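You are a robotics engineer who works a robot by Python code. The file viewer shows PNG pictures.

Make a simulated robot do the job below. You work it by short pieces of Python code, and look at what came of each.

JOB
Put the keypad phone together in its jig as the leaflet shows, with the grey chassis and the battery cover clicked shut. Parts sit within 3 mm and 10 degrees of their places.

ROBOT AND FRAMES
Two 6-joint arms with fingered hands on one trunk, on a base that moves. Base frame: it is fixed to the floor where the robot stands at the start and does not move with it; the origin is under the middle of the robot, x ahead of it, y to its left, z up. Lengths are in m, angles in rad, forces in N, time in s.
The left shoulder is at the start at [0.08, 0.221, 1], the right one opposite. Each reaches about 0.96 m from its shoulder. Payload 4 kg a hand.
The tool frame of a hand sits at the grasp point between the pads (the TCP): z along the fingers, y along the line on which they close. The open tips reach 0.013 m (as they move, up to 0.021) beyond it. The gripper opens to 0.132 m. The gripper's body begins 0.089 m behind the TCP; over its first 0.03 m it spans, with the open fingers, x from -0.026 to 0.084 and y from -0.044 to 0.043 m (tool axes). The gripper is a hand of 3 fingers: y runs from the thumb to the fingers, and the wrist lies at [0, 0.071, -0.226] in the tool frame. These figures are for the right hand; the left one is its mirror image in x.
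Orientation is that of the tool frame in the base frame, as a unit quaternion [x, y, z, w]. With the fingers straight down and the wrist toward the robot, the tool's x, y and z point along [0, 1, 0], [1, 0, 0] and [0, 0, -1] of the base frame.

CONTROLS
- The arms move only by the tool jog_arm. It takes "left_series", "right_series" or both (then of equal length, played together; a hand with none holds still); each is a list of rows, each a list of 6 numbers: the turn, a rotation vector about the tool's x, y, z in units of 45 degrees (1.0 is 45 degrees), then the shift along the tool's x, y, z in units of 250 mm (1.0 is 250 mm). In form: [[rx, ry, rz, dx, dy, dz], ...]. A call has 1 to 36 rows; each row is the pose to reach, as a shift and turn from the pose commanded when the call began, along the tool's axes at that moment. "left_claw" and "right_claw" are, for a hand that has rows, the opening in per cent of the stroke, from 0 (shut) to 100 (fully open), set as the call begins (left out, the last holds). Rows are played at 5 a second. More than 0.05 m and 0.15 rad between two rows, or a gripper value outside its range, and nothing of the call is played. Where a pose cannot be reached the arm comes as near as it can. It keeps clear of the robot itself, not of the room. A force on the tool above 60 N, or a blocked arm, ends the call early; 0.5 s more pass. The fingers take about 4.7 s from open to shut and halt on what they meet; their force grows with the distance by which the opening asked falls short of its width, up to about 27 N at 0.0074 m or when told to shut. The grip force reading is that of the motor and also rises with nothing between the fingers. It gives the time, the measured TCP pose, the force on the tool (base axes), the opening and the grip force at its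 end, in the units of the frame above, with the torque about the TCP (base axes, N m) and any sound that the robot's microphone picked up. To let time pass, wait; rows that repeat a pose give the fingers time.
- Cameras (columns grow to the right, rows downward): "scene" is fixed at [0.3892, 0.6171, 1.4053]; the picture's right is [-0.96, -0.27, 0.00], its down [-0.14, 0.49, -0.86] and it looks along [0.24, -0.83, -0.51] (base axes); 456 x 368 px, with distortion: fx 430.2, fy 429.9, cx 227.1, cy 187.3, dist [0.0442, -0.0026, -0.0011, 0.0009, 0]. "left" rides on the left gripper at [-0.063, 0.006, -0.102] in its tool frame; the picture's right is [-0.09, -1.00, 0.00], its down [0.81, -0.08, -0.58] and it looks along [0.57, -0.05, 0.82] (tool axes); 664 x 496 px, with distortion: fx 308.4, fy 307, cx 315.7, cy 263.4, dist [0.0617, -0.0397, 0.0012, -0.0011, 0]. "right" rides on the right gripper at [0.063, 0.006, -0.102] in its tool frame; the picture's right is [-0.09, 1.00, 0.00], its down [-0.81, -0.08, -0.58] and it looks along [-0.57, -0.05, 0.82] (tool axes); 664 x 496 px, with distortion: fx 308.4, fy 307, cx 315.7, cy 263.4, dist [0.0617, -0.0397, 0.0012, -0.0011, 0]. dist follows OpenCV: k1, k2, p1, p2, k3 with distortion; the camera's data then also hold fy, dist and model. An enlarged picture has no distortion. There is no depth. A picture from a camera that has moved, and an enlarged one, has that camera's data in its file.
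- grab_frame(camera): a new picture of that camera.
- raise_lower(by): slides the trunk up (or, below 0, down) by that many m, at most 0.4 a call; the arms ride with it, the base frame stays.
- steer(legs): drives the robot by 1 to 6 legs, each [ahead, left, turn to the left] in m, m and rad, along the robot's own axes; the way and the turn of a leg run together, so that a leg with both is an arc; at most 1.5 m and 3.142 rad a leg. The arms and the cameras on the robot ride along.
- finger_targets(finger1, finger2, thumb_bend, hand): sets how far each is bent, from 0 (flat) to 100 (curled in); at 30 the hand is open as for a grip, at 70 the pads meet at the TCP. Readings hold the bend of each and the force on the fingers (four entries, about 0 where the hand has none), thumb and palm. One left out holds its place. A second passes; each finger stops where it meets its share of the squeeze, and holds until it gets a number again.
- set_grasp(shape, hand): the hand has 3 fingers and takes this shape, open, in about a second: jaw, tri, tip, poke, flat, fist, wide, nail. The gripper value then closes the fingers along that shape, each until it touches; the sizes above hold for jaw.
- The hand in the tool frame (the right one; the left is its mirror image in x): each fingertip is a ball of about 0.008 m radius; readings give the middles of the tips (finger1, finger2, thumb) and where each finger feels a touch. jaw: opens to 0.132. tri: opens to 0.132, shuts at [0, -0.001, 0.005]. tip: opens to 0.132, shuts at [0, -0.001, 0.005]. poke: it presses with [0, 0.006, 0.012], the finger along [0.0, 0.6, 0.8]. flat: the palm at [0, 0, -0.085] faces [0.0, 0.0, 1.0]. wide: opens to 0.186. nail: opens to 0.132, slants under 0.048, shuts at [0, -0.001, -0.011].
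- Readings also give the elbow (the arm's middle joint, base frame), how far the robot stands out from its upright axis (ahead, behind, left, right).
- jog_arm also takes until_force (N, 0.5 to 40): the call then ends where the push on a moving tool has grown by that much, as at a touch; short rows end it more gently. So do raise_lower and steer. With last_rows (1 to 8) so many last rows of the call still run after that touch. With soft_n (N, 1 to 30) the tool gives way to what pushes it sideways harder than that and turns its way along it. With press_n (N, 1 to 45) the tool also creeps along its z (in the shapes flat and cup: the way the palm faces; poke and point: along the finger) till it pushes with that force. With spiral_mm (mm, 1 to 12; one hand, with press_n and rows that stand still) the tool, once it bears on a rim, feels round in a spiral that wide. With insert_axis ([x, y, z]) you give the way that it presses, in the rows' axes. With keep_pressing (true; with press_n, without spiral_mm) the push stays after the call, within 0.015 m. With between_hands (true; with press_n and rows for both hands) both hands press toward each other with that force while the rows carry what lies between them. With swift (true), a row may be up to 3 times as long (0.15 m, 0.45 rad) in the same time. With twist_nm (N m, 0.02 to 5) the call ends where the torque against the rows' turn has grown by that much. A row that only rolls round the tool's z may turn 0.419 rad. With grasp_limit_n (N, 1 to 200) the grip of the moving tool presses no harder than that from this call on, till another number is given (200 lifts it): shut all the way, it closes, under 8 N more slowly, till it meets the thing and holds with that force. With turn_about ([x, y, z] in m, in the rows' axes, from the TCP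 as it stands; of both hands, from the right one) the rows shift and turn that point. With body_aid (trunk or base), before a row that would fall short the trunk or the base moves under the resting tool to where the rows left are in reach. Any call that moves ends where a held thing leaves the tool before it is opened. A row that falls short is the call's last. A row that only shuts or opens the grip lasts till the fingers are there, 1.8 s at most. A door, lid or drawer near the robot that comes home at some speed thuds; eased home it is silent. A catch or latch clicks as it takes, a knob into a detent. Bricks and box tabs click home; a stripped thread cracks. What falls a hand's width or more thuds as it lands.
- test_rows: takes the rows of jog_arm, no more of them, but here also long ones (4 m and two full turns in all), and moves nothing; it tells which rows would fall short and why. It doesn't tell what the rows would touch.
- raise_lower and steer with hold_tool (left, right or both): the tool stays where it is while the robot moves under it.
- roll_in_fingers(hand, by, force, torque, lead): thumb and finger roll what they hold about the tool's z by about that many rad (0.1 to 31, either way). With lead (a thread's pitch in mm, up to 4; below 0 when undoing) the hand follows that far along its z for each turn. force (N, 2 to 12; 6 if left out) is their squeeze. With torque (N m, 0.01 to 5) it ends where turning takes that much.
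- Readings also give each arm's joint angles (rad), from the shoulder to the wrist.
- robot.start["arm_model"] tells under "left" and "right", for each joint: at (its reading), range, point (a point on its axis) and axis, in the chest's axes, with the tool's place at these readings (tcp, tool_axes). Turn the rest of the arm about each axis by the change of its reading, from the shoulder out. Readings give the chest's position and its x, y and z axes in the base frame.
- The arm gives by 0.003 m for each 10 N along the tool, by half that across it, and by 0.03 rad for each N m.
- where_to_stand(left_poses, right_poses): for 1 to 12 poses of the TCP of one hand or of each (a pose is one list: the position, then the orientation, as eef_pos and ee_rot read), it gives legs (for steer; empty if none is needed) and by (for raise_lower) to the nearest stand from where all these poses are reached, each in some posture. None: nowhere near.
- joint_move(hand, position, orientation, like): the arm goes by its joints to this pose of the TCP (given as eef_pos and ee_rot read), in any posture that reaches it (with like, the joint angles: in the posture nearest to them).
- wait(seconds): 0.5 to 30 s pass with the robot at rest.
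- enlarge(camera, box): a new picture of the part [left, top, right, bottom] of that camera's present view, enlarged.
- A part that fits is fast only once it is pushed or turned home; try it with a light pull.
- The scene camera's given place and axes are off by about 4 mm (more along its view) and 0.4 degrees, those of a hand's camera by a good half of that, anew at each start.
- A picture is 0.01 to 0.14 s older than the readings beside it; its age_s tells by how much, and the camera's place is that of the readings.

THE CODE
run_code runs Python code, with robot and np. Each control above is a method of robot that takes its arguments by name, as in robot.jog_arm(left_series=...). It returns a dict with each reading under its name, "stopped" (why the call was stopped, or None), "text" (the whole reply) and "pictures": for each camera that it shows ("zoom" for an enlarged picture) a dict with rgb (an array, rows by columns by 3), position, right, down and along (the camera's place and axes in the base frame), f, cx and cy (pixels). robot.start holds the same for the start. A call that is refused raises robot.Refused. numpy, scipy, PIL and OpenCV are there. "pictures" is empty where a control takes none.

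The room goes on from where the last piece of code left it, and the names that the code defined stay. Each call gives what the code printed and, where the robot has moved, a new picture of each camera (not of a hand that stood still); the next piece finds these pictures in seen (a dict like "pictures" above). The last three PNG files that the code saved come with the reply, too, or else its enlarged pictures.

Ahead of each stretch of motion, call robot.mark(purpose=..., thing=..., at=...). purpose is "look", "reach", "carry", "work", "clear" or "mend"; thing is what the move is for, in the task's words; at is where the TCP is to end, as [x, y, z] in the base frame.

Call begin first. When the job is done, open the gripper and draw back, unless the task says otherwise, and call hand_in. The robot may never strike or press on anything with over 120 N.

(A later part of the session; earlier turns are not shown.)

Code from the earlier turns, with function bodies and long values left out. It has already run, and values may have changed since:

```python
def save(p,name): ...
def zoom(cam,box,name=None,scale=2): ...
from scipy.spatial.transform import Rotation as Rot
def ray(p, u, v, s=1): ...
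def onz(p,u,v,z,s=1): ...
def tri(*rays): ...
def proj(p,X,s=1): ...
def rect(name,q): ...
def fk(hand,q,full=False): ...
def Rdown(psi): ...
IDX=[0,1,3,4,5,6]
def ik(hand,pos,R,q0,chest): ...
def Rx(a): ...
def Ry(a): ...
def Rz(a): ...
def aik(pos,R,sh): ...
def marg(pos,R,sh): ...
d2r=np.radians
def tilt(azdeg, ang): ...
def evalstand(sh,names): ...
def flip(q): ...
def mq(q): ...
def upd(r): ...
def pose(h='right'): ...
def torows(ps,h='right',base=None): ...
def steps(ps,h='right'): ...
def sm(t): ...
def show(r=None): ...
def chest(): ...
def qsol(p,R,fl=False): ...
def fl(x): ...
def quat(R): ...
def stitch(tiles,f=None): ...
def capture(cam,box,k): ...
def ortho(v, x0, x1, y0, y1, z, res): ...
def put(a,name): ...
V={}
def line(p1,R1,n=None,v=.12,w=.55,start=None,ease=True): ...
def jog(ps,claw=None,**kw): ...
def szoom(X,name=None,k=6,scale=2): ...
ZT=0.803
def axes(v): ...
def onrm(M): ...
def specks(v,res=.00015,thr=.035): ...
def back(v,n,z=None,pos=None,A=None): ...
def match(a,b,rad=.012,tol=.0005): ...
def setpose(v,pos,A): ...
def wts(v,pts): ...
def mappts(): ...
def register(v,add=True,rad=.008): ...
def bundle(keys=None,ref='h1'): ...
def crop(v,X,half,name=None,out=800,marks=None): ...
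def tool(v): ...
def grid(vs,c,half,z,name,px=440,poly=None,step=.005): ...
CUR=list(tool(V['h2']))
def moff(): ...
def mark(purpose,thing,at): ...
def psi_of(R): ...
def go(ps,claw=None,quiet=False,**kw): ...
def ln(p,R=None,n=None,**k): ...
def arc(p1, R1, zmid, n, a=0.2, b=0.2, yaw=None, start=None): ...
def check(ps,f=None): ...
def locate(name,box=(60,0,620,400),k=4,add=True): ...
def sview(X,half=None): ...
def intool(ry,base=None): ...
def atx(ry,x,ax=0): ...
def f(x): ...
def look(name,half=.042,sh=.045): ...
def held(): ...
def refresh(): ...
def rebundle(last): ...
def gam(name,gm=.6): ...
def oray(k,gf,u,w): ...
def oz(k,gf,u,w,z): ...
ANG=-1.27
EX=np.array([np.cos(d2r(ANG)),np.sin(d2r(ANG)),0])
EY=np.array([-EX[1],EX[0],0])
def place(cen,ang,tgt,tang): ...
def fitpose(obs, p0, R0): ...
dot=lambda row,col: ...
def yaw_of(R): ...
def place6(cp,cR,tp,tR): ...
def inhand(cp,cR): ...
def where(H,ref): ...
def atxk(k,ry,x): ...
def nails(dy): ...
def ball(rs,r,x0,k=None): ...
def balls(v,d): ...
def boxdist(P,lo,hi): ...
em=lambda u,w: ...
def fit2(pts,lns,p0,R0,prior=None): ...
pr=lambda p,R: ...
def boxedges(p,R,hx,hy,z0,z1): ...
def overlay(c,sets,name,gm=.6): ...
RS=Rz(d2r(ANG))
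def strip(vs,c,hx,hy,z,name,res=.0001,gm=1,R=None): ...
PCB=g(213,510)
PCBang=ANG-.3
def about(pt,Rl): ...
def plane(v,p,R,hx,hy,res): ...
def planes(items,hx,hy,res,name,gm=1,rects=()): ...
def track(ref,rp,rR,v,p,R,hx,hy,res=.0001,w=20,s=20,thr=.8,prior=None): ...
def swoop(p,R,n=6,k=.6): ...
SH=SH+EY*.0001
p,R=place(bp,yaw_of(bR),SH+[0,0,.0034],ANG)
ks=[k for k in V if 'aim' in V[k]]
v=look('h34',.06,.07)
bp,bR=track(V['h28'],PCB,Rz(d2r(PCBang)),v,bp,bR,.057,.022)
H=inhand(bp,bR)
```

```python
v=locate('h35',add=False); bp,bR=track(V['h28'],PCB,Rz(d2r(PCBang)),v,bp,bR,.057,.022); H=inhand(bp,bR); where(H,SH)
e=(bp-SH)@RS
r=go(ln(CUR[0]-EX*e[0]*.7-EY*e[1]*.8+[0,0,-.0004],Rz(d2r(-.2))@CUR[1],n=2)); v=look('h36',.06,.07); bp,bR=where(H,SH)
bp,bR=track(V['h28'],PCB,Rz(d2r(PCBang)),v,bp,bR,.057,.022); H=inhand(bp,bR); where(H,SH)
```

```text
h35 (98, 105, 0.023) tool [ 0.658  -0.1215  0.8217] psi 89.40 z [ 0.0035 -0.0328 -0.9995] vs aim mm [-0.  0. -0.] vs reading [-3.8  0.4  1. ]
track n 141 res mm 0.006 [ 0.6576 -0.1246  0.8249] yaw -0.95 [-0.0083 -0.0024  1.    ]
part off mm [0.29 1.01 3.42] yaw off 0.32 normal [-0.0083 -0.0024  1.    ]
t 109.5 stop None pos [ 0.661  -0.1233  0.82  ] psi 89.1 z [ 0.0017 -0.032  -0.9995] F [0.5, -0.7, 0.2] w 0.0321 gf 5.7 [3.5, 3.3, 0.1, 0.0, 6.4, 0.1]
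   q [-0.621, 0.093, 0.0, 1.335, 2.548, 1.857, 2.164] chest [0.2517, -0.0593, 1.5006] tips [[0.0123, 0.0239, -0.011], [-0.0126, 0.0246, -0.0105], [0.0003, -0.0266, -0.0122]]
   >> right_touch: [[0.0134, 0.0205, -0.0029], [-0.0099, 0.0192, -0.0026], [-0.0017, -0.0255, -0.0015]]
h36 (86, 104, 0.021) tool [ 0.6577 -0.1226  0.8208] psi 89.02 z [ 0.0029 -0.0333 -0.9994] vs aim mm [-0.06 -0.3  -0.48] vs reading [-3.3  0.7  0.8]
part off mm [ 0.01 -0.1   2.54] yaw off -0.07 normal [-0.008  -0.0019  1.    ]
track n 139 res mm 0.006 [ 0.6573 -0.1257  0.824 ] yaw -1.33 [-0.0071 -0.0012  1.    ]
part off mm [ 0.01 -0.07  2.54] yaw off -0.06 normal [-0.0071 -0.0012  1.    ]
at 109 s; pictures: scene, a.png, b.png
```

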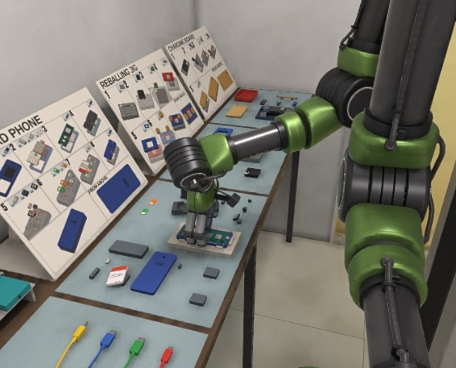

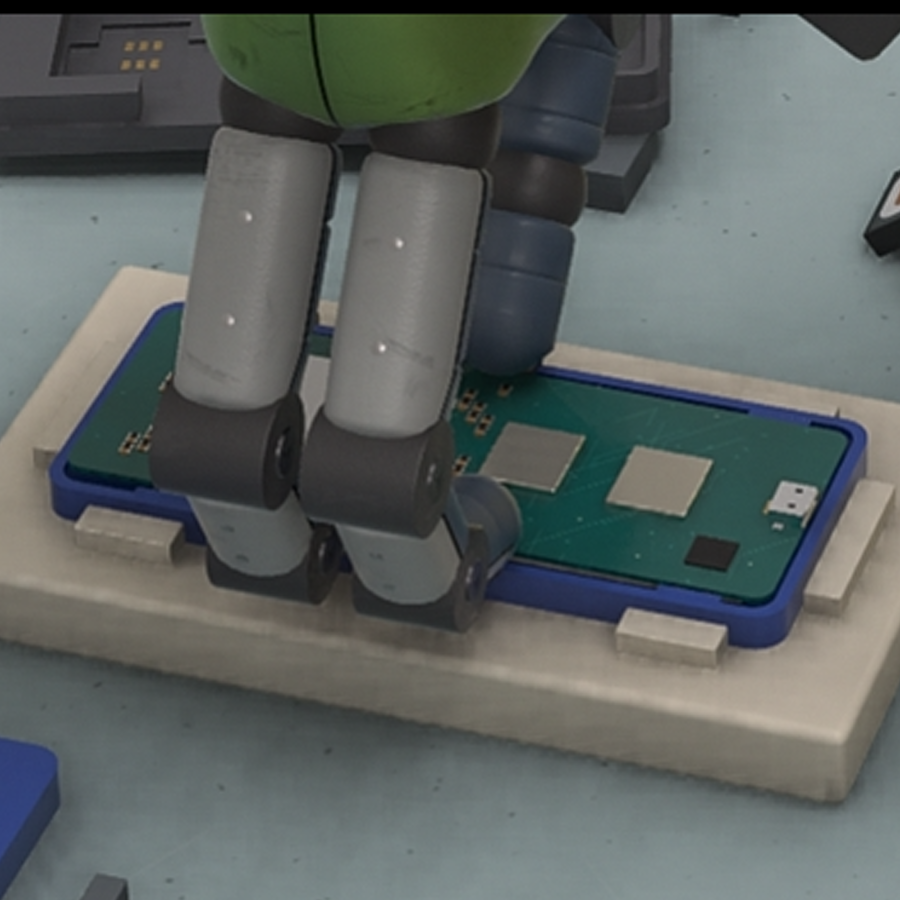

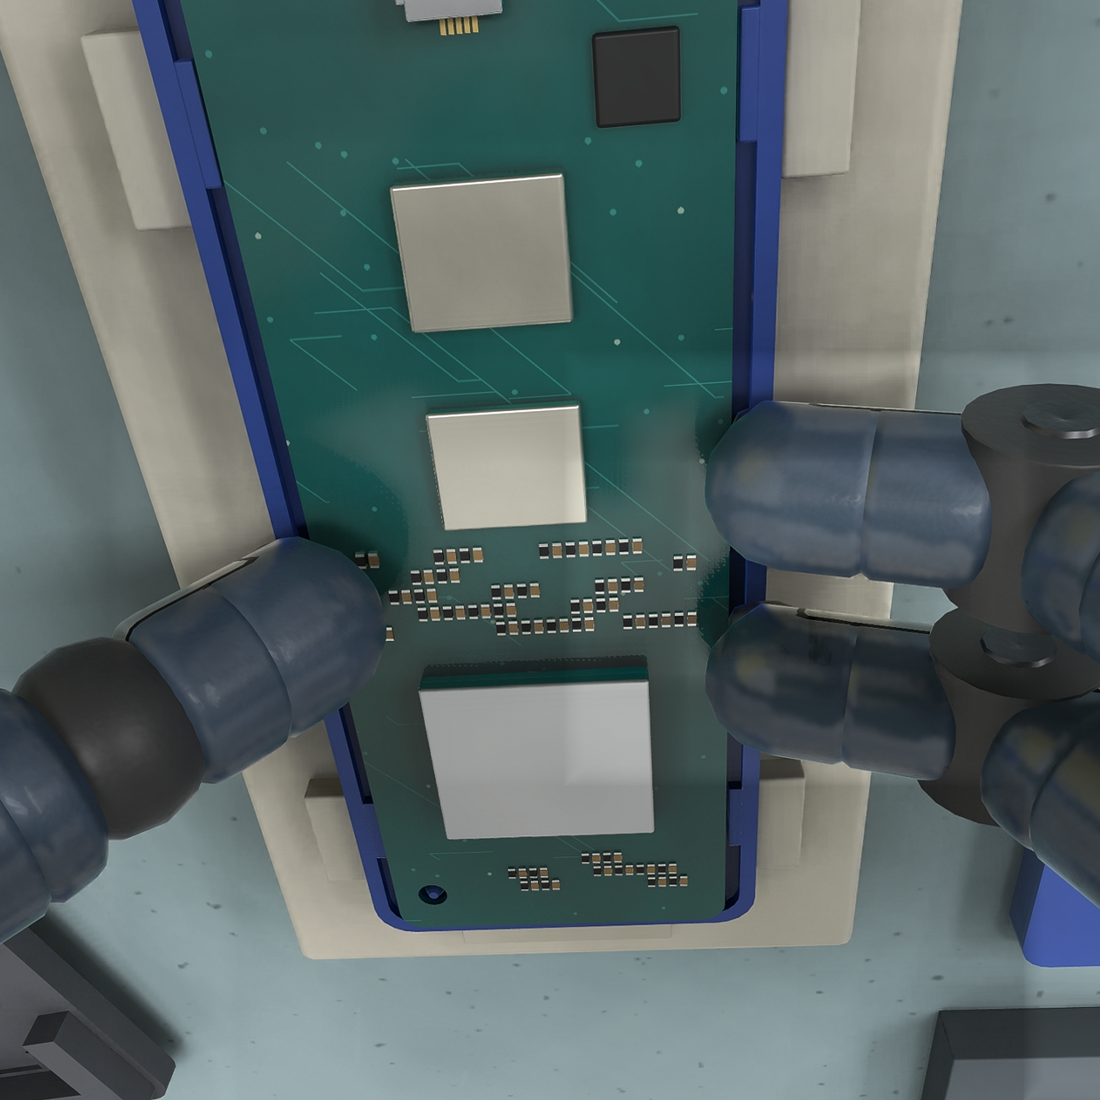

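```python
mark('clear','circuit board',CUR[0]+[0,0,.022])
r=go([tuple(CUR)]*3+ln(CUR[0]+[0,0,.022],None,n=5),claw=30); v=look('h37',.065,.075)
bp,bR=track(V['h28'],PCB,Rz(d2r(PCBang)),v,SH+[0,0,.001],RS,.057,.022); print((bp-SH)@RS*1e3)
```

```text
t 112.1 stop None pos [ 0.6614 -0.1216  0.8414] psi 89.0 z [-0.0003 -0.032  -0.9995] F [-0.2, 0.6, -0.3] w 0.0398 gf 0.0 [0.0, 0.0, 0.1, 0.1, 0.1, 0.1]
   q [-0.621, 0.08, 0.0, 1.414, 2.536, 1.913, 2.126] chest [0.2517, -0.0593, 1.5006] tips [[0.0117, 0.0276, -0.011], [-0.0122, 0.0269, -0.0106], [-0.001, -0.0286, -0.0115]]
h37 (135, 202, 0.022) tool [ 0.6579 -0.1224  0.8421] psi 88.93 z [ 0.002  -0.0331 -0.9994] vs aim mm [ 0.18  0.13 -0.67] vs reading [-3.5 -0.8  0.7]
track n 141 res mm 0.007 [ 0.657  -0.1258  0.8225] yaw -1.06 [0.0012 0.0014 1.    ]
[-0.3143 -0.2047  0.999 ]
at 112 s; pictures: scene, right, a.png, b.png
```

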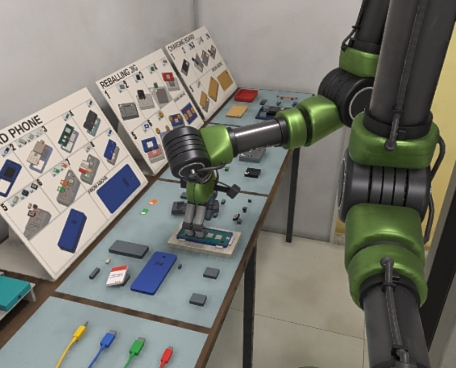

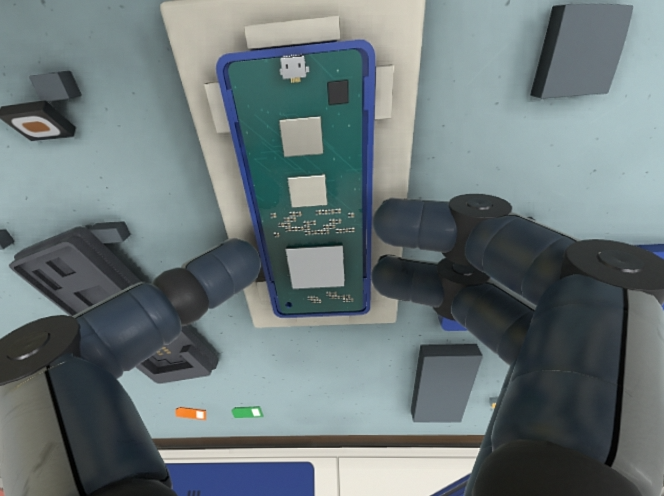

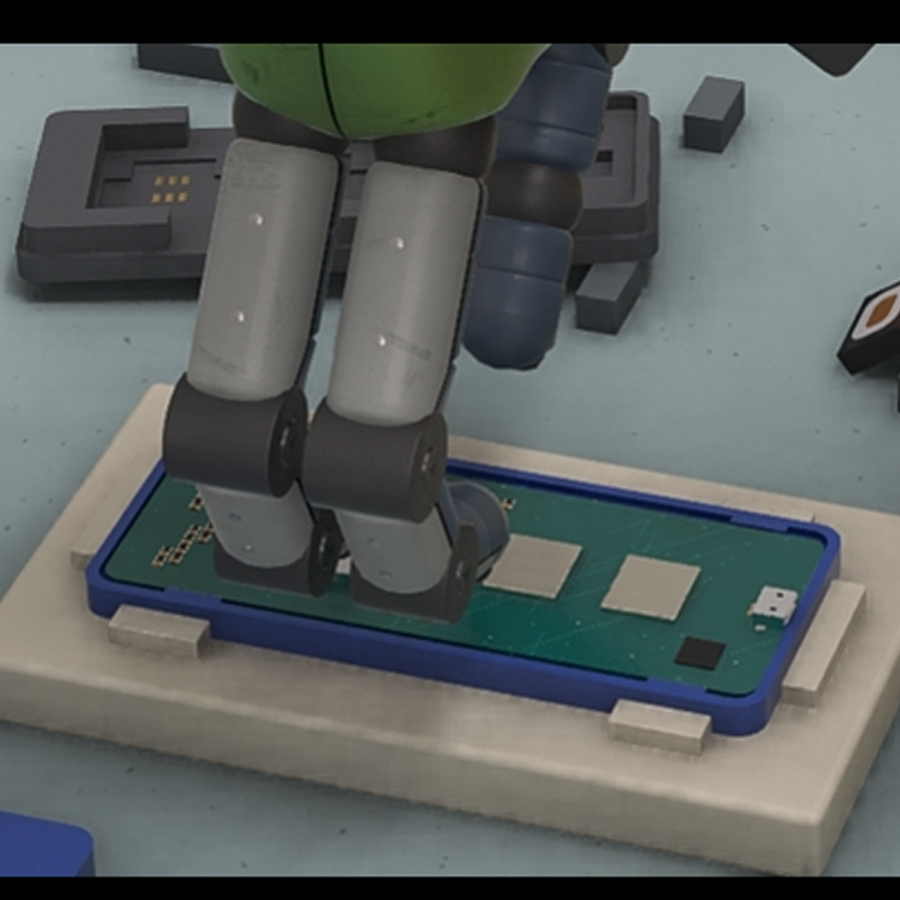

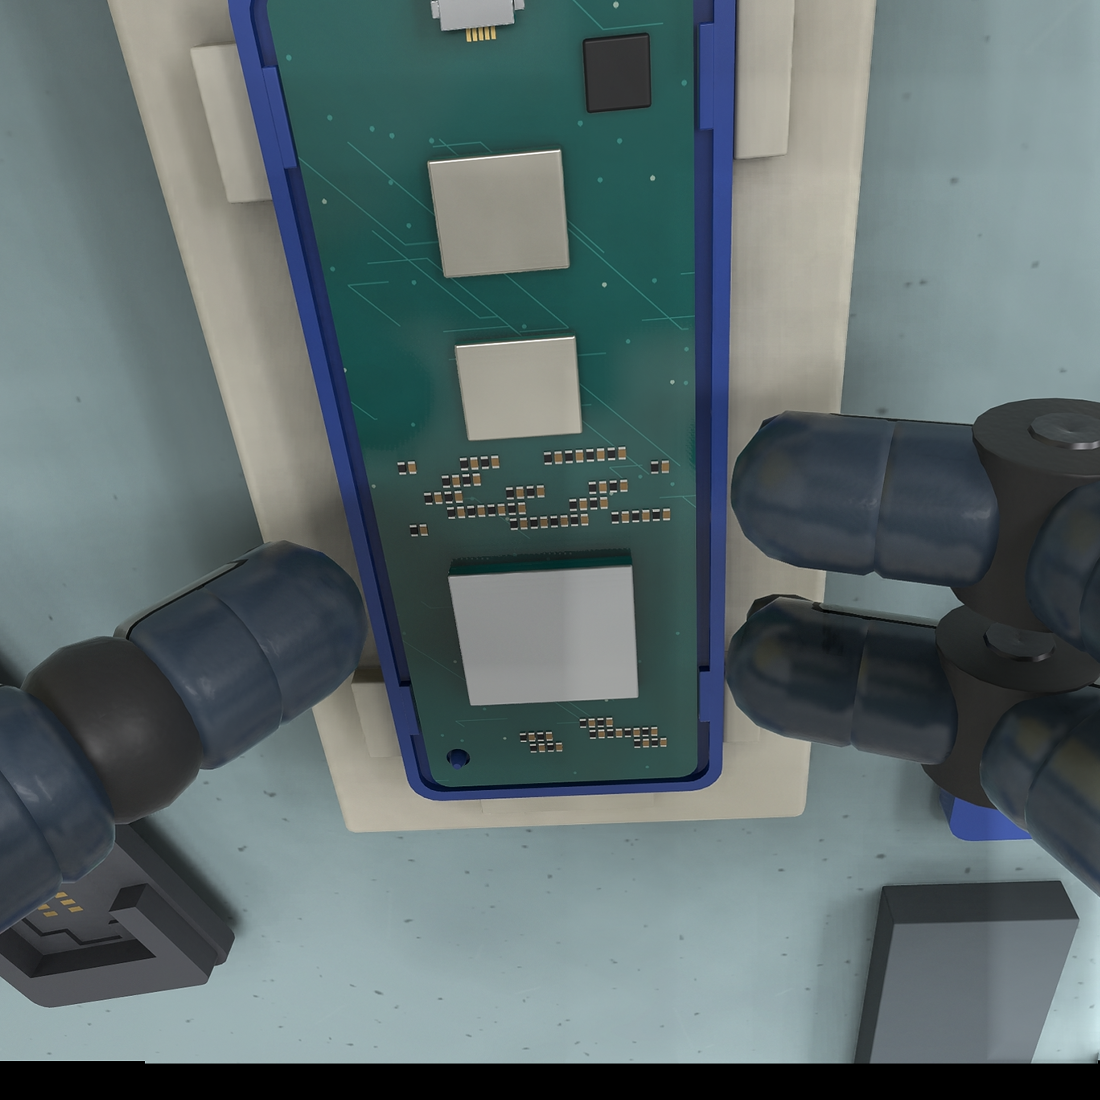

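```python
g=grid(['h1','h19'],[.718,-.241],.066,ZT+.018,'a.png',px=700); gam('a.png',.5)
g1=grid(['h0','s0'],[.718,-.241],.066,ZT+.018,'b.png',px=700); gam('b.png',.5)
c=crop(V['s0'],[.715,-.232,.815],.07,'c.png',1300); gam('c.png',.55)
```

```text
at 112 s; pictures: a.png, b.png, c.png
```

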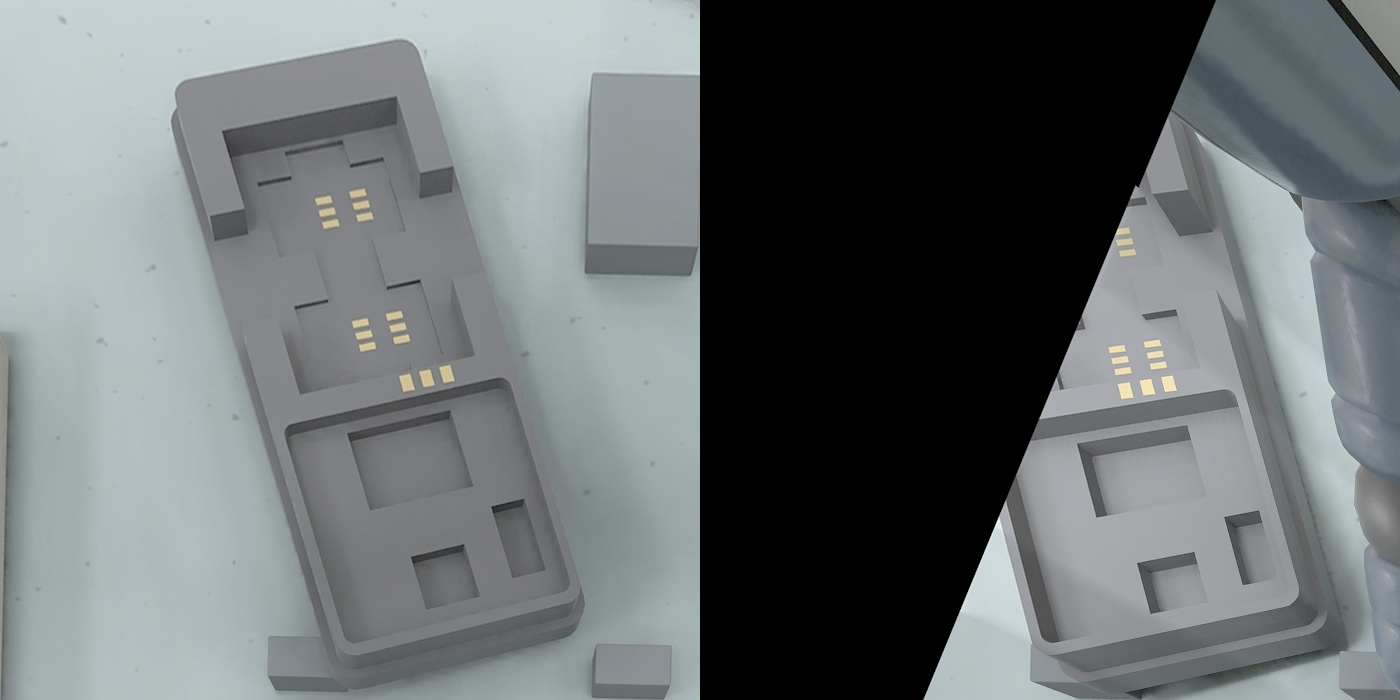

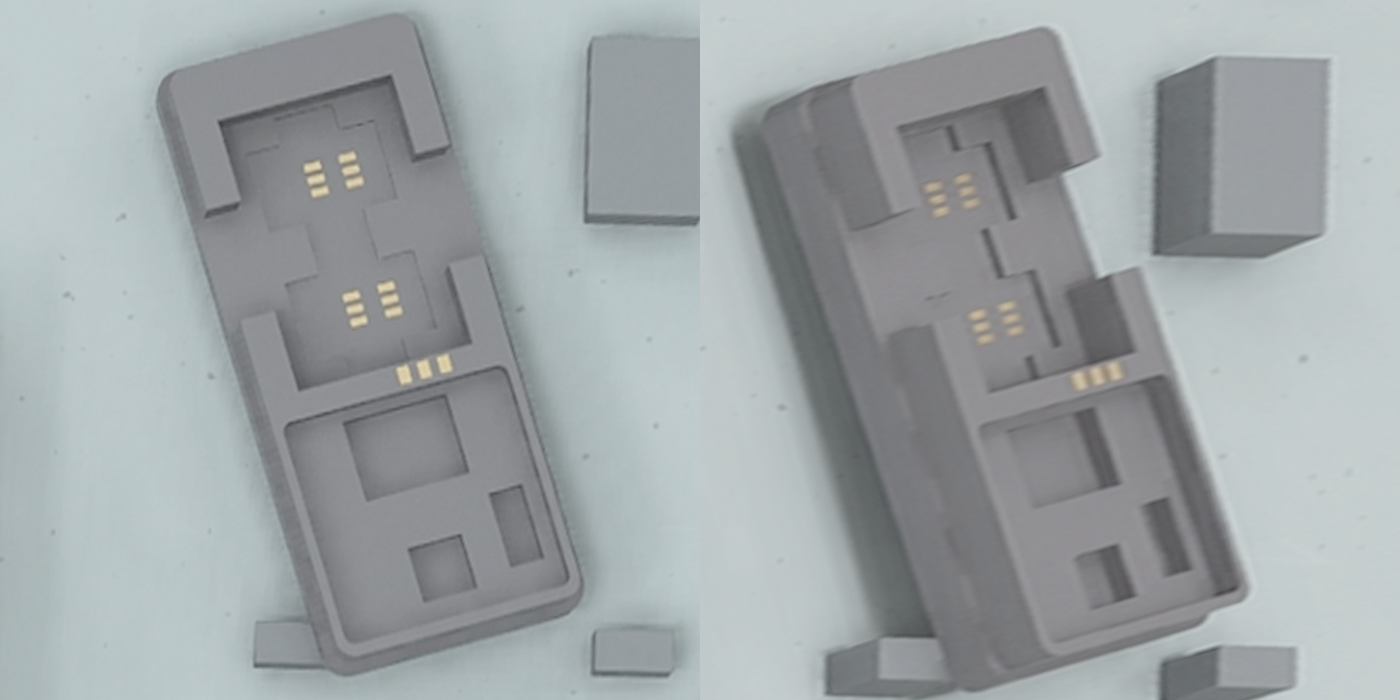

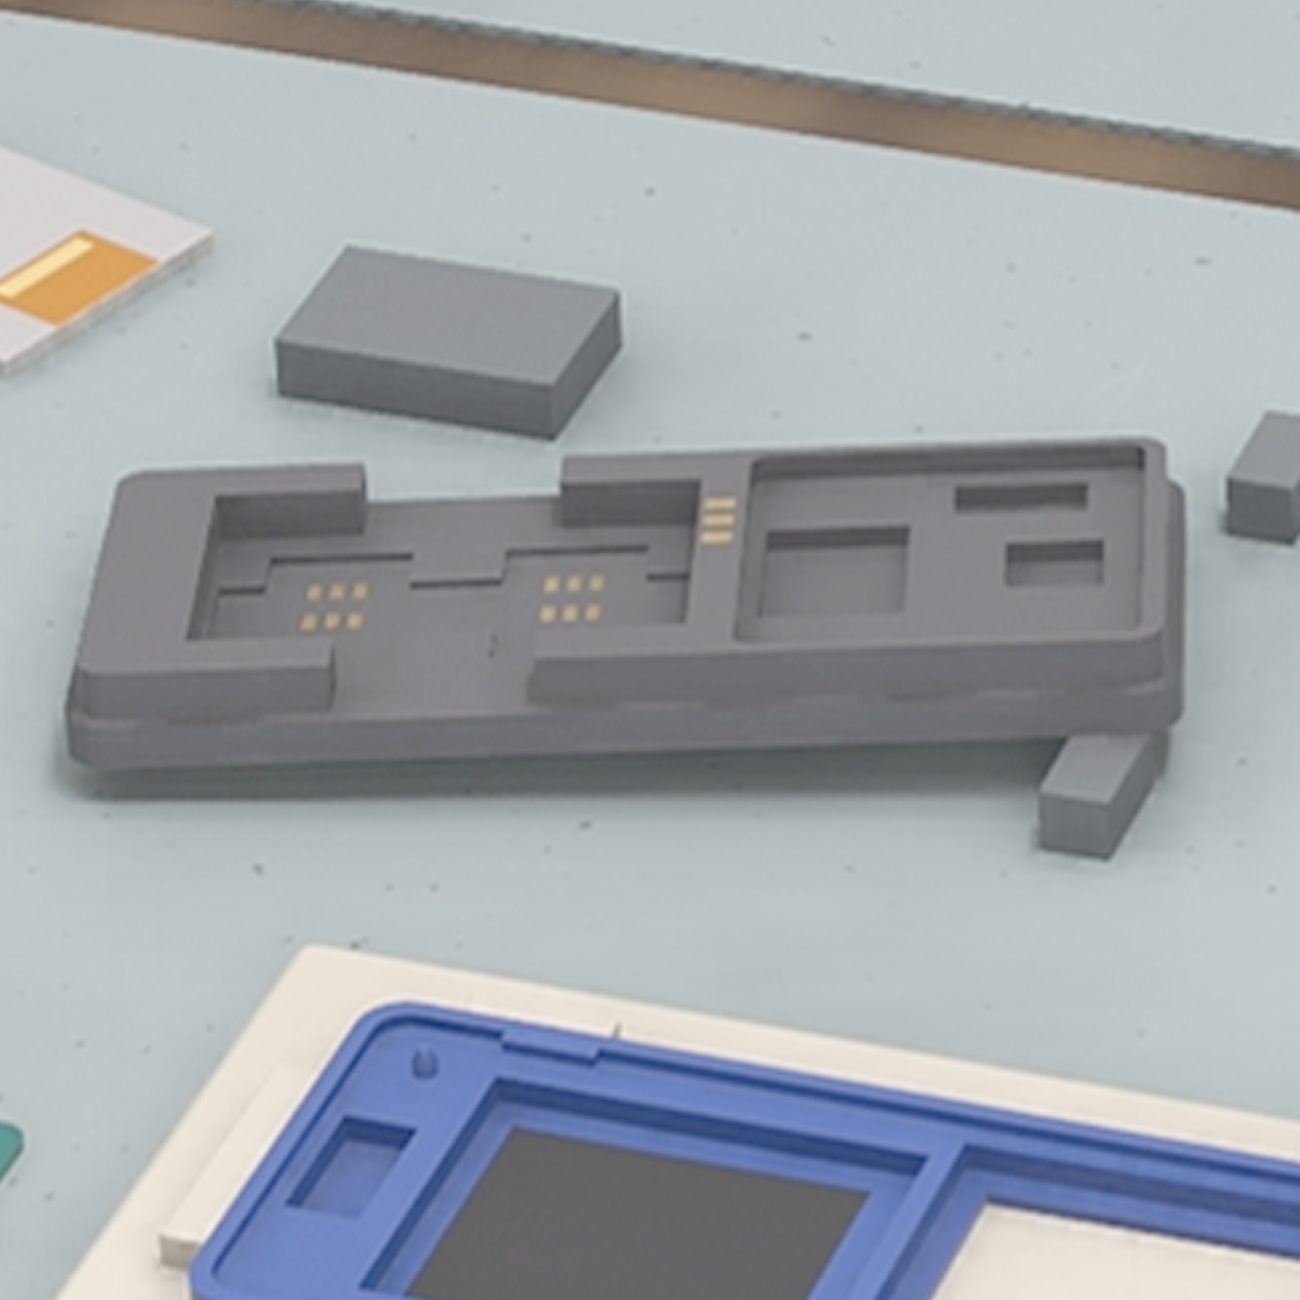

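```python
def T3(h1=None,h19=None,h0=None,s=None):
    rs=[]
    if h1: rs+= [oray('h1',g,*h1)]*2
    if h19: rs+=[oray('h19',g,*h19)]*2
    if h0: rs.append(oray('h0',g1,*h0))
    if s: rs.append(ray(c,*s))
    x,e=tri(*rs); return x,max(e)
F={'bayBL':T3((222,130),None,(218,121),(188,640)),'bayBR':T3((397,97),None,(391,75),(217,496)),'bayTL':T3((299,393),None,(297,390),(686,623)),'bayTR':T3((474,356),None,(471,342),(701,479)),
'nBL':T3((211,214),None,(208,207),(330,668)),'nBLi':T3((243,208),None,(238,200),(332,647)),'nBR':T3((454,166),None,(449,146),(364,463)),'nBRi':T3((421,173),None,(415,154)),
'spk1':T3((348,433),(1077,444),(343,422)),'spk2':T3((450,411),(1189,426),(444,396),(764,533)),'spk3':T3((473,486),None,(468,472),(910,526)),'spk4':T3((371,509),(1097,517),(366,500)),
'cam1':T3((411,558),(1137,562),(408,547)),'cam2':T3((464,545),(1194,552),(461,534),(1006,544)),'cam3':T3((480,597),None,(477,588),(1104,540)),'cam4':T3((427,609),(1150,613),(424,602)),
'mot1':T3((491,507),(1224,517),(489,492)),'mot2':T3((523,499),(1260,511),(521,484),(955,487)),'mot3':T3((545,571),None,(544,559),(1088,482)),'mot4':T3((513,578),(1243,585),(511,567)),
'simA':T3((327,212),None,(316,179),(332,621)),'simB':T3((361,205),(1124,241),(350,169),(337,591)),'simC':T3((364,335),(1120,360),(355,309),(570,613)),'simD':T3((398,327),(1156,354),(389,299),(574,584))}
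top=np.array([F[k][0] for k in('bayBL','bayBR','bayTL','bayTR','nBL','nBLi','nBR','nBRi')]); mid=np.array([F[k][0] for k in F if k[:3] in('spk','cam','mot')])
A_=np.r_[top-top.mean(0),mid-mid.mean(0)]; n=np.linalg.svd(A_)[2][2]; n*=np.sign(n[2])
ex=F['bayTL'][0]+F['bayTR'][0]-F['bayBL'][0]-F['bayBR'][0]; ex-=n*(ex@n); ex/=np.linalg.norm(ex); CR=np.stack([ex,np.cross(n,ex),n],1)
CP=top[:4].mean(0)+ex*.019; print(CP,yaw_of(CR),n)
for k,(x,e) in F.items(): print(k,np.round((x-CP)@CR*1e3,2),round(e*1e3,2))
planes([('h1',CP,CR),('h0',CP,CR),('h19',CP,CR)],.065,.029,.000125,'a.png',.5,[[(0,0,.058,.024)]]*3)
```

```text
[ 0.7229 -0.2456  0.8178] -163.67603488893363 [ 0.0596 -0.0856  0.9945]
bayBL [-45.63 -17.35   0.2 ] 0.19
bayBR [-45.86  17.35  -0.02] 0.14
bayTL [  7.85 -17.39   0.05] 0.19
bayTR [ 7.64 17.39 -0.24] 0.22
nBL [-30.13 -23.85  -0.27] 0.51
nBLi [-30.41 -17.68  -0.83] 0.5
nBR [-30.04  24.27  -0.06] 0.26
nBRi [-30.05  17.57  -0.13] 0.25
spk1 [ 15.25 -10.07  -3.2 ] 0.11
spk2 [14.93 10.58 -3.71] 0.51
spk3 [30.74 10.58 -3.43] 0.26
spk4 [30.76 -9.98 -3.35] 0.14
cam1 [41.61 -4.99 -3.41] 0.24
cam2 [41.62  5.64 -3.5 ] 0.09
cam3 [52.36  5.75 -3.61] 0.07
cam4 [52.4  -4.95 -3.23] 0.06
mot1 [35.57 12.93 -3.35] 0.29
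mot2 [35.46 19.63 -3.53] 0.16
mot3 [50.41 19.61 -3.42] 0.15
mot4 [50.36 13.03 -3.33] 0.09
simA [-32.05  -0.97  -6.66] 0.03
simB [-32.14   6.01  -6.6 ] 0.14
simC [-6.01 -0.85 -6.77] 0.04
simD [-6.18  6.19 -6.82] 0.16
at 112 s; pictures: a.png
```

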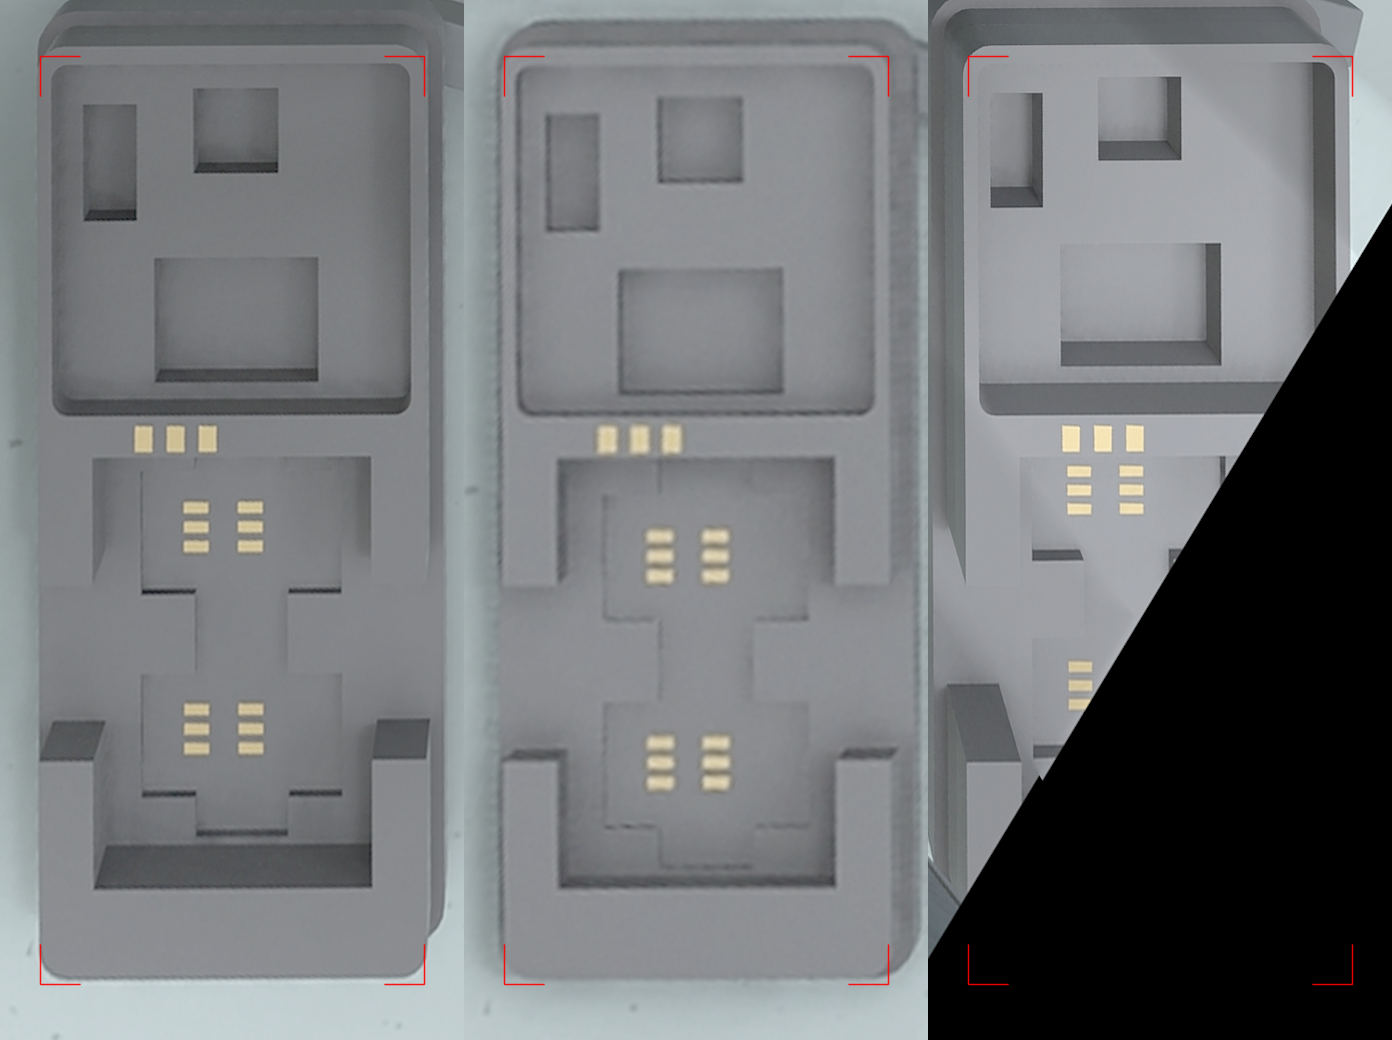

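```python
CP=CP+CR@[.001,-.0001,0]; CR=CR@Rz(d2r(.1))
Rg=CR@np.array([[1,0,0],[0,-1,0],[0,0,-1.]]); pg=CP+CR@[.005,-.0005,.0028]; print(psi_of(Rg),pg,mq(qsol(pg,Rg,True)))
def jsim(pa,Ra,fa,pb,Rb,fb,half=(.065,.03)):
    qa=qsol(pa,Ra,fa); qb=qsol(pb,Rb,fb); print(qa,mq(qa),qb,mq(qb))
    for t in np.linspace(0,1,9):
        p,R=fk('right',qa+(qb-qa)*t); p=p+chest(); print('%.2f'%t,p,'psi %.0f tilt %.0f'%(psi_of(R),np.degrees(np.arccos(-R[2,2]))),'low %.3f'%(p[2]-abs(R[2,0])*half[0]-abs(R[2,1])*half[1]-.014))
jsim([.70,-.23,.875],Rdown(110),True,[.657,-.126,.87],Rdown(268.7),False)
jsim([.68,-.18,.875],Rdown(165),True,[.657,-.126,.87],Rdown(268.7),False)
```

```text
106.23482933493958 [ 0.7172 -0.2469  0.8209] 0.32389060443494166
[-0.3249 -0.0426  0.      1.6528  2.4435  1.5881  1.5248] 0.41847997838153317 [-0.2494 -0.1188  0.      1.7165  0.6767 -1.4207  1.8006] 0.5863410419539461
code79:6: RuntimeWarning: invalid value encountered in arccos
  p,R=fk('right',qa+(qb-qa)*t); p=p+chest(); print('%.2f'%t,p,'psi %.0f tilt %.0f'%(psi_of(R),np.degrees(np.arccos(-R[2,2]))),'low %.3f'%(p[2]-abs(R[2,0])*half[0]-abs(R[2,1])*half[1]-.014))
0.00 [ 0.7    -0.2305  0.8759] psi 110 tilt nan low 0.862
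0.12 [ 0.7864 -0.2447  0.9077] psi 121 tilt 21 low 0.870
0.25 [ 0.8501 -0.2292  0.9565] psi 135 tilt 37 low 0.906
0.38 [ 0.8824 -0.186   0.9991] psi 155 tilt 48 low 0.947
0.50 [ 0.8814 -0.1288  1.0164] psi -174 tilt 52 low 0.973
0.62 [ 0.8506 -0.0786  1.0007] psi -141 tilt 48 low 0.958
0.75 [ 0.7973 -0.0556  0.9583] psi -118 tilt 37 low 0.913
0.88 [ 0.7299 -0.072   0.9072] psi -103 tilt 21 low 0.872
1.00 [ 0.657  -0.1266  0.8709] psi -91 tilt nan low 0.857
[-0.3969 -0.2007  0.      1.808   2.6772  1.0731  0.7699] 0.1847572327080953 [-0.2494 -0.1188  0.      1.7165  0.6767 -1.4207  1.8006] 0.5863410419539461
0.00 [ 0.6799 -0.1807  0.8758] psi 165 tilt nan low 0.862
0.12 [ 0.7611 -0.1862  0.9142] psi 168 tilt 21 low 0.887
0.25 [ 0.8167 -0.1702  0.9646] psi 178 tilt 38 low 0.931
0.38 [ 0.8418 -0.1334  1.006 ] psi -164 tilt 49 low 0.966
0.50 [ 0.8378 -0.0873  1.021 ] psi -138 tilt 54 low 0.971
0.62 [ 0.8104 -0.05    1.0032] psi -116 tilt 50 low 0.949
0.75 [ 0.7668 -0.0394  0.9595] psi -103 tilt 39 low 0.909
0.88 [ 0.7139 -0.0657  0.9078] psi -96 tilt 21 low 0.871
1.00 [ 0.657  -0.1266  0.8709] psi -91 tilt nan low 0.857
at 112 s; pictures: none, as the robot has not moved
```

```python
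mark('reach','grey chassis',pg)
r=go(ln(CUR[0]+[.004,-.008,.014],None,n=3),quiet=True)
r=upd(robot.set_grasp(shape='jaw',hand='right')); show(r)
ps=arc(pg-Rg[:,2]*.022,Rg,.858,15,a=0,b=.25)
if check(ps): r=go(ps,claw=48); v=look('h38',.065,.075)
planes([('h38',CP,CR),('h38',CP-CR[:,2]*.0058,CR)],.065,.031,.000125,'c.png',.5,[[(0,0,.05825,.02425)],[(0,0,.06,.026)]])
```

```text
t 114.1 stop None pos [ 0.6647 -0.1303  0.8553] psi 89.0 z [-0.0003 -0.032  -0.9995] F [0.6, -0.7, 0.3] w 0.1291 gf 0.1 [0.0, 0.1, 0.0, 0.0, 0.1, 0.1]
   q [-0.599, 0.068, 0.0, 1.47, 2.519, 1.937, 2.08] chest [0.2516, -0.0593, 1.5006] tips [[0.0123, 0.0712, 0.0057], [-0.012, 0.0709, 0.006], [-0.0002, -0.0728, 0.0049]]
step 0.015 0.039 margins [0.07, 0.09, 0.12, 0.16, 0.2, 0.24, 0.29, 0.34, 0.34, 0.34, 0.33, 0.32, 0.32, 0.32, 0.32, 0.32] [-0.2054  0.0346  0.      1.4897  2.541   1.5167  1.5094]
every row is in reach
t 117.5 stop None pos [ 0.7218 -0.2479  0.8407] psi 106.1 z [-0.059   0.0884 -0.9943] F [0.1, -0.9, 0.6] w 0.063 gf 0.0 [0.0, 0.0, 0.0, 0.0, 0.0, 0.0]
   q [-0.206, 0.037, 0.0, 1.489, 2.541, 1.515, 1.513] chest [0.2518, -0.0598, 1.5006] tips [[0.0118, 0.0396, 0.0048], [-0.0116, 0.04, 0.0055], [-0.0004, -0.0414, 0.0035]]
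h38 (138, 180, 0.02) tool [ 0.7182 -0.2497  0.8426] psi 106.04 z [-0.057   0.0839 -0.9948] vs aim mm [-0.32 -0.86 -0.1 ] vs reading [-3.6 -1.8  1.9]
at 118 s; pictures: scene, right, a.png, b.png, c.png
```

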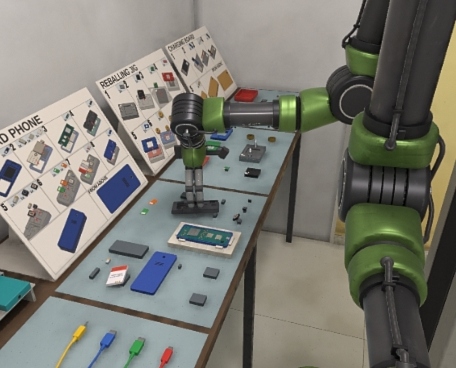

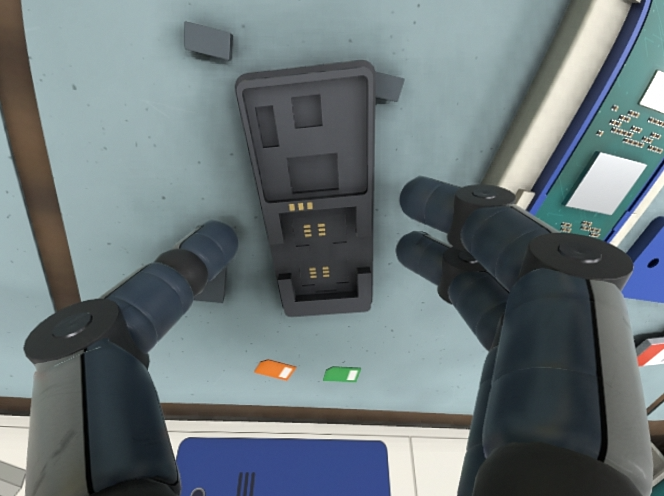

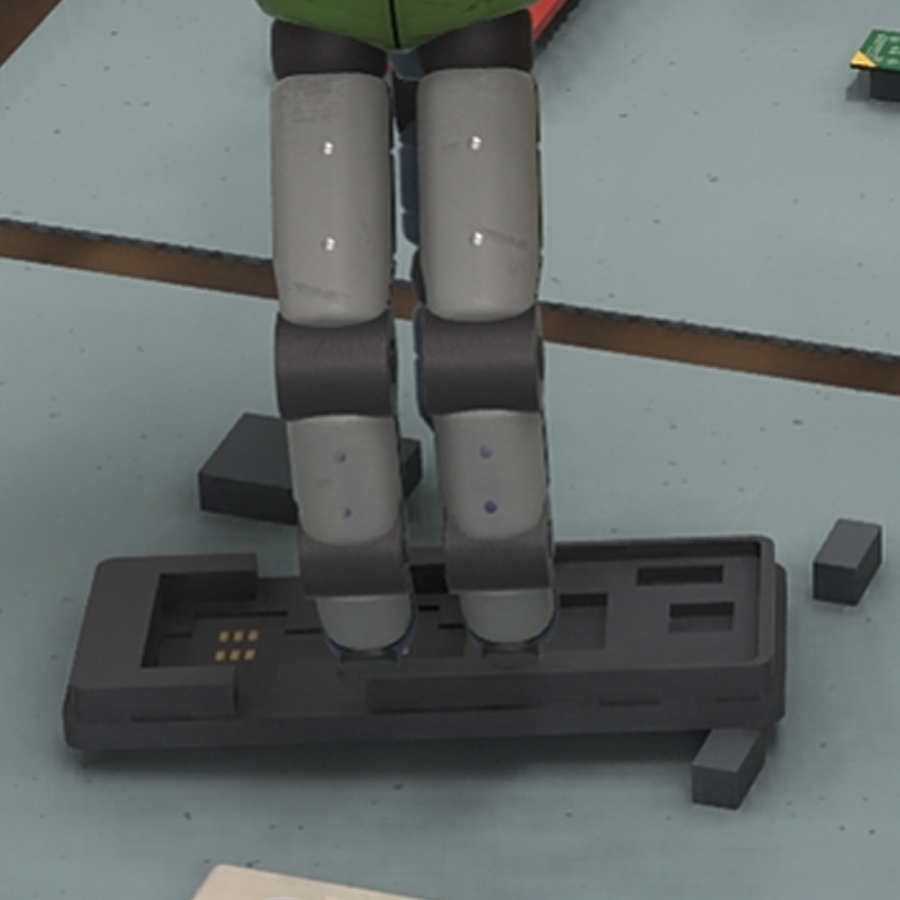

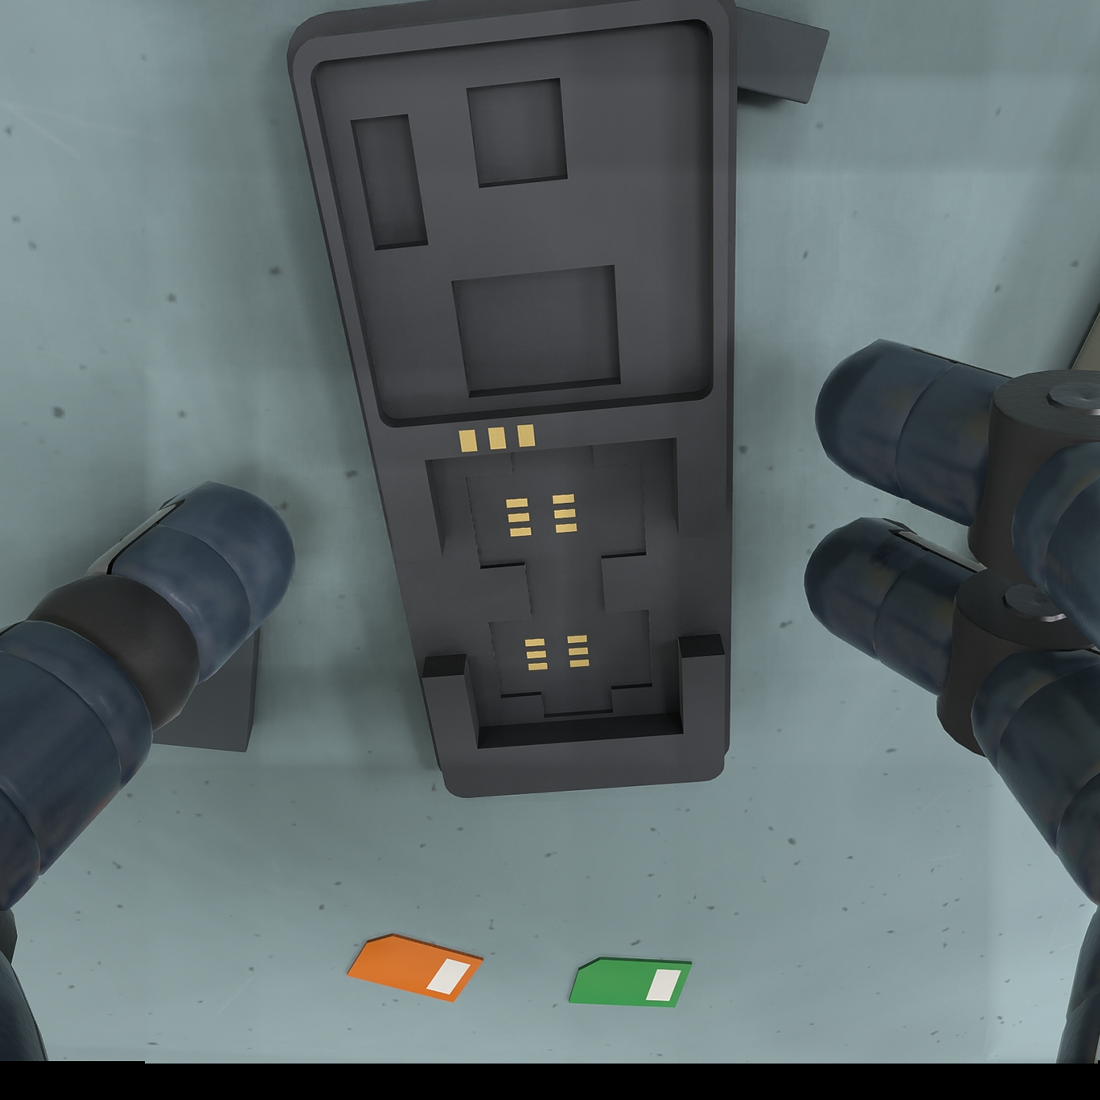

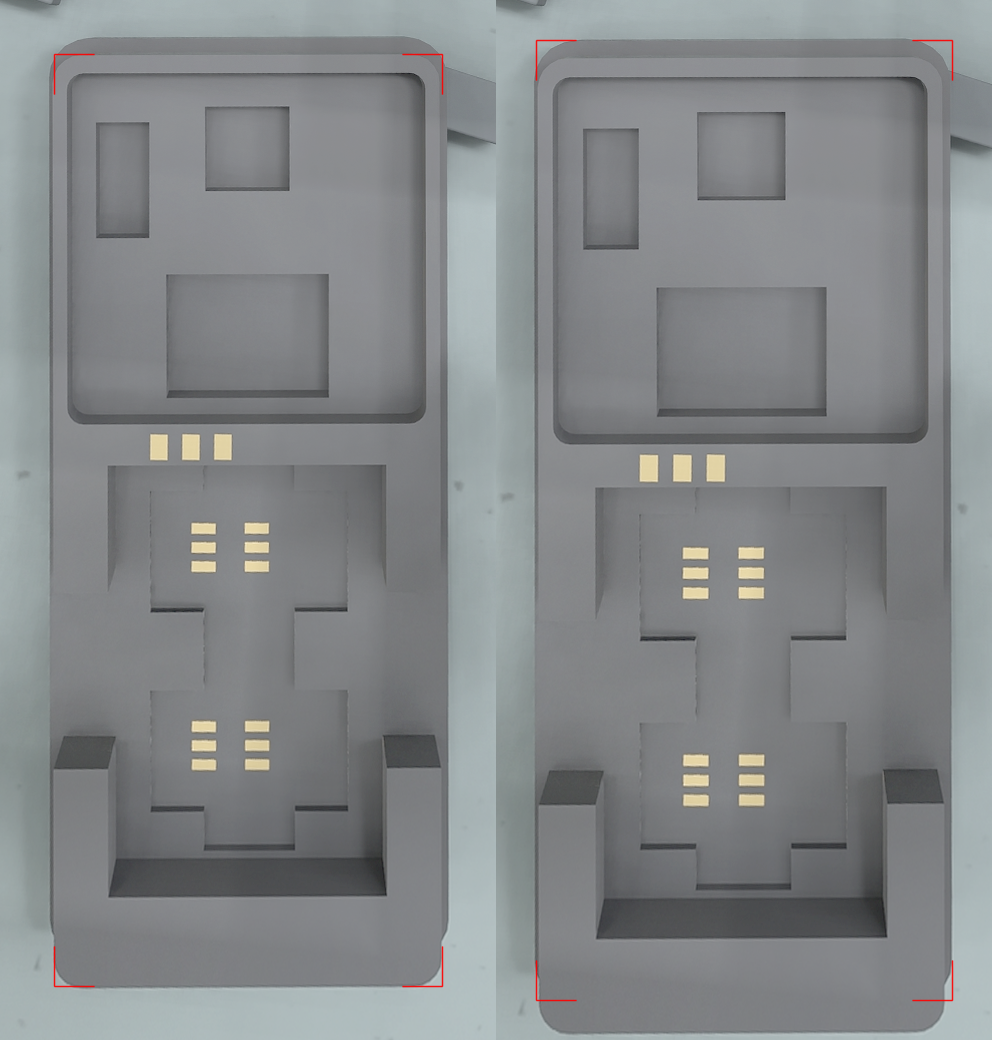

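```python
CR=CR@Rz(d2r(.12))
r=go(ln(pg+[0,-.0004,.0002],Rg,n=6),claw=43)
r=go([tuple(CUR)]*3,claw=30,grasp_limit_n=12); v=look('h39',.065,.075)
```

```text
t 119.1 stop None pos [ 0.7219 -0.2466  0.819 ] psi 106.6 z [-0.063   0.0856 -0.9943] F [-0.5, -0.2, 0.3] w 0.0564 gf 0.0 [0.1, 0.1, 0.1, 0.0, 0.1, 0.0]
   q [-0.213, 0.047, 0.0, 1.415, 2.538, 1.463, 1.548] chest [0.2518, -0.0598, 1.5006] tips [[0.0126, 0.0368, 0.005], [-0.0122, 0.0373, 0.006], [0.0005, -0.0367, 0.0037]]
t 120.8 stop None pos [ 0.722  -0.2469  0.8192] psi 106.5 z [-0.061   0.086  -0.9944] F [0.3, -0.2, 2.2] w 0.0447 gf 12.2 [4.4, 4.5, 0.0, 0.0, 9.5, 0.0]
   q [-0.213, 0.047, 0.0, 1.415, 2.538, 1.463, 1.548] chest [0.2517, -0.0598, 1.5006] tips [[0.0124, 0.031, 0.0049], [-0.0121, 0.0309, 0.0054], [0.0007, -0.0302, 0.0036]]
   >> right_mean force: [-0.05, -0.3, 0.7]
   >> right_touch: [[0.0113, 0.0251, 0.0059], [-0.0108, 0.0246, 0.0073], [-0.001, -0.0244, 0.0052]]
h39 (93, 105, 0.02) tool [ 0.7171 -0.2471  0.8213] psi 106.55 z [-0.0587  0.0829 -0.9948] vs aim mm [-0.08  0.23  0.28] vs reading [-4.9 -0.2  2.1]
at 121 s; pictures: scene, right, a.png, b.png
```

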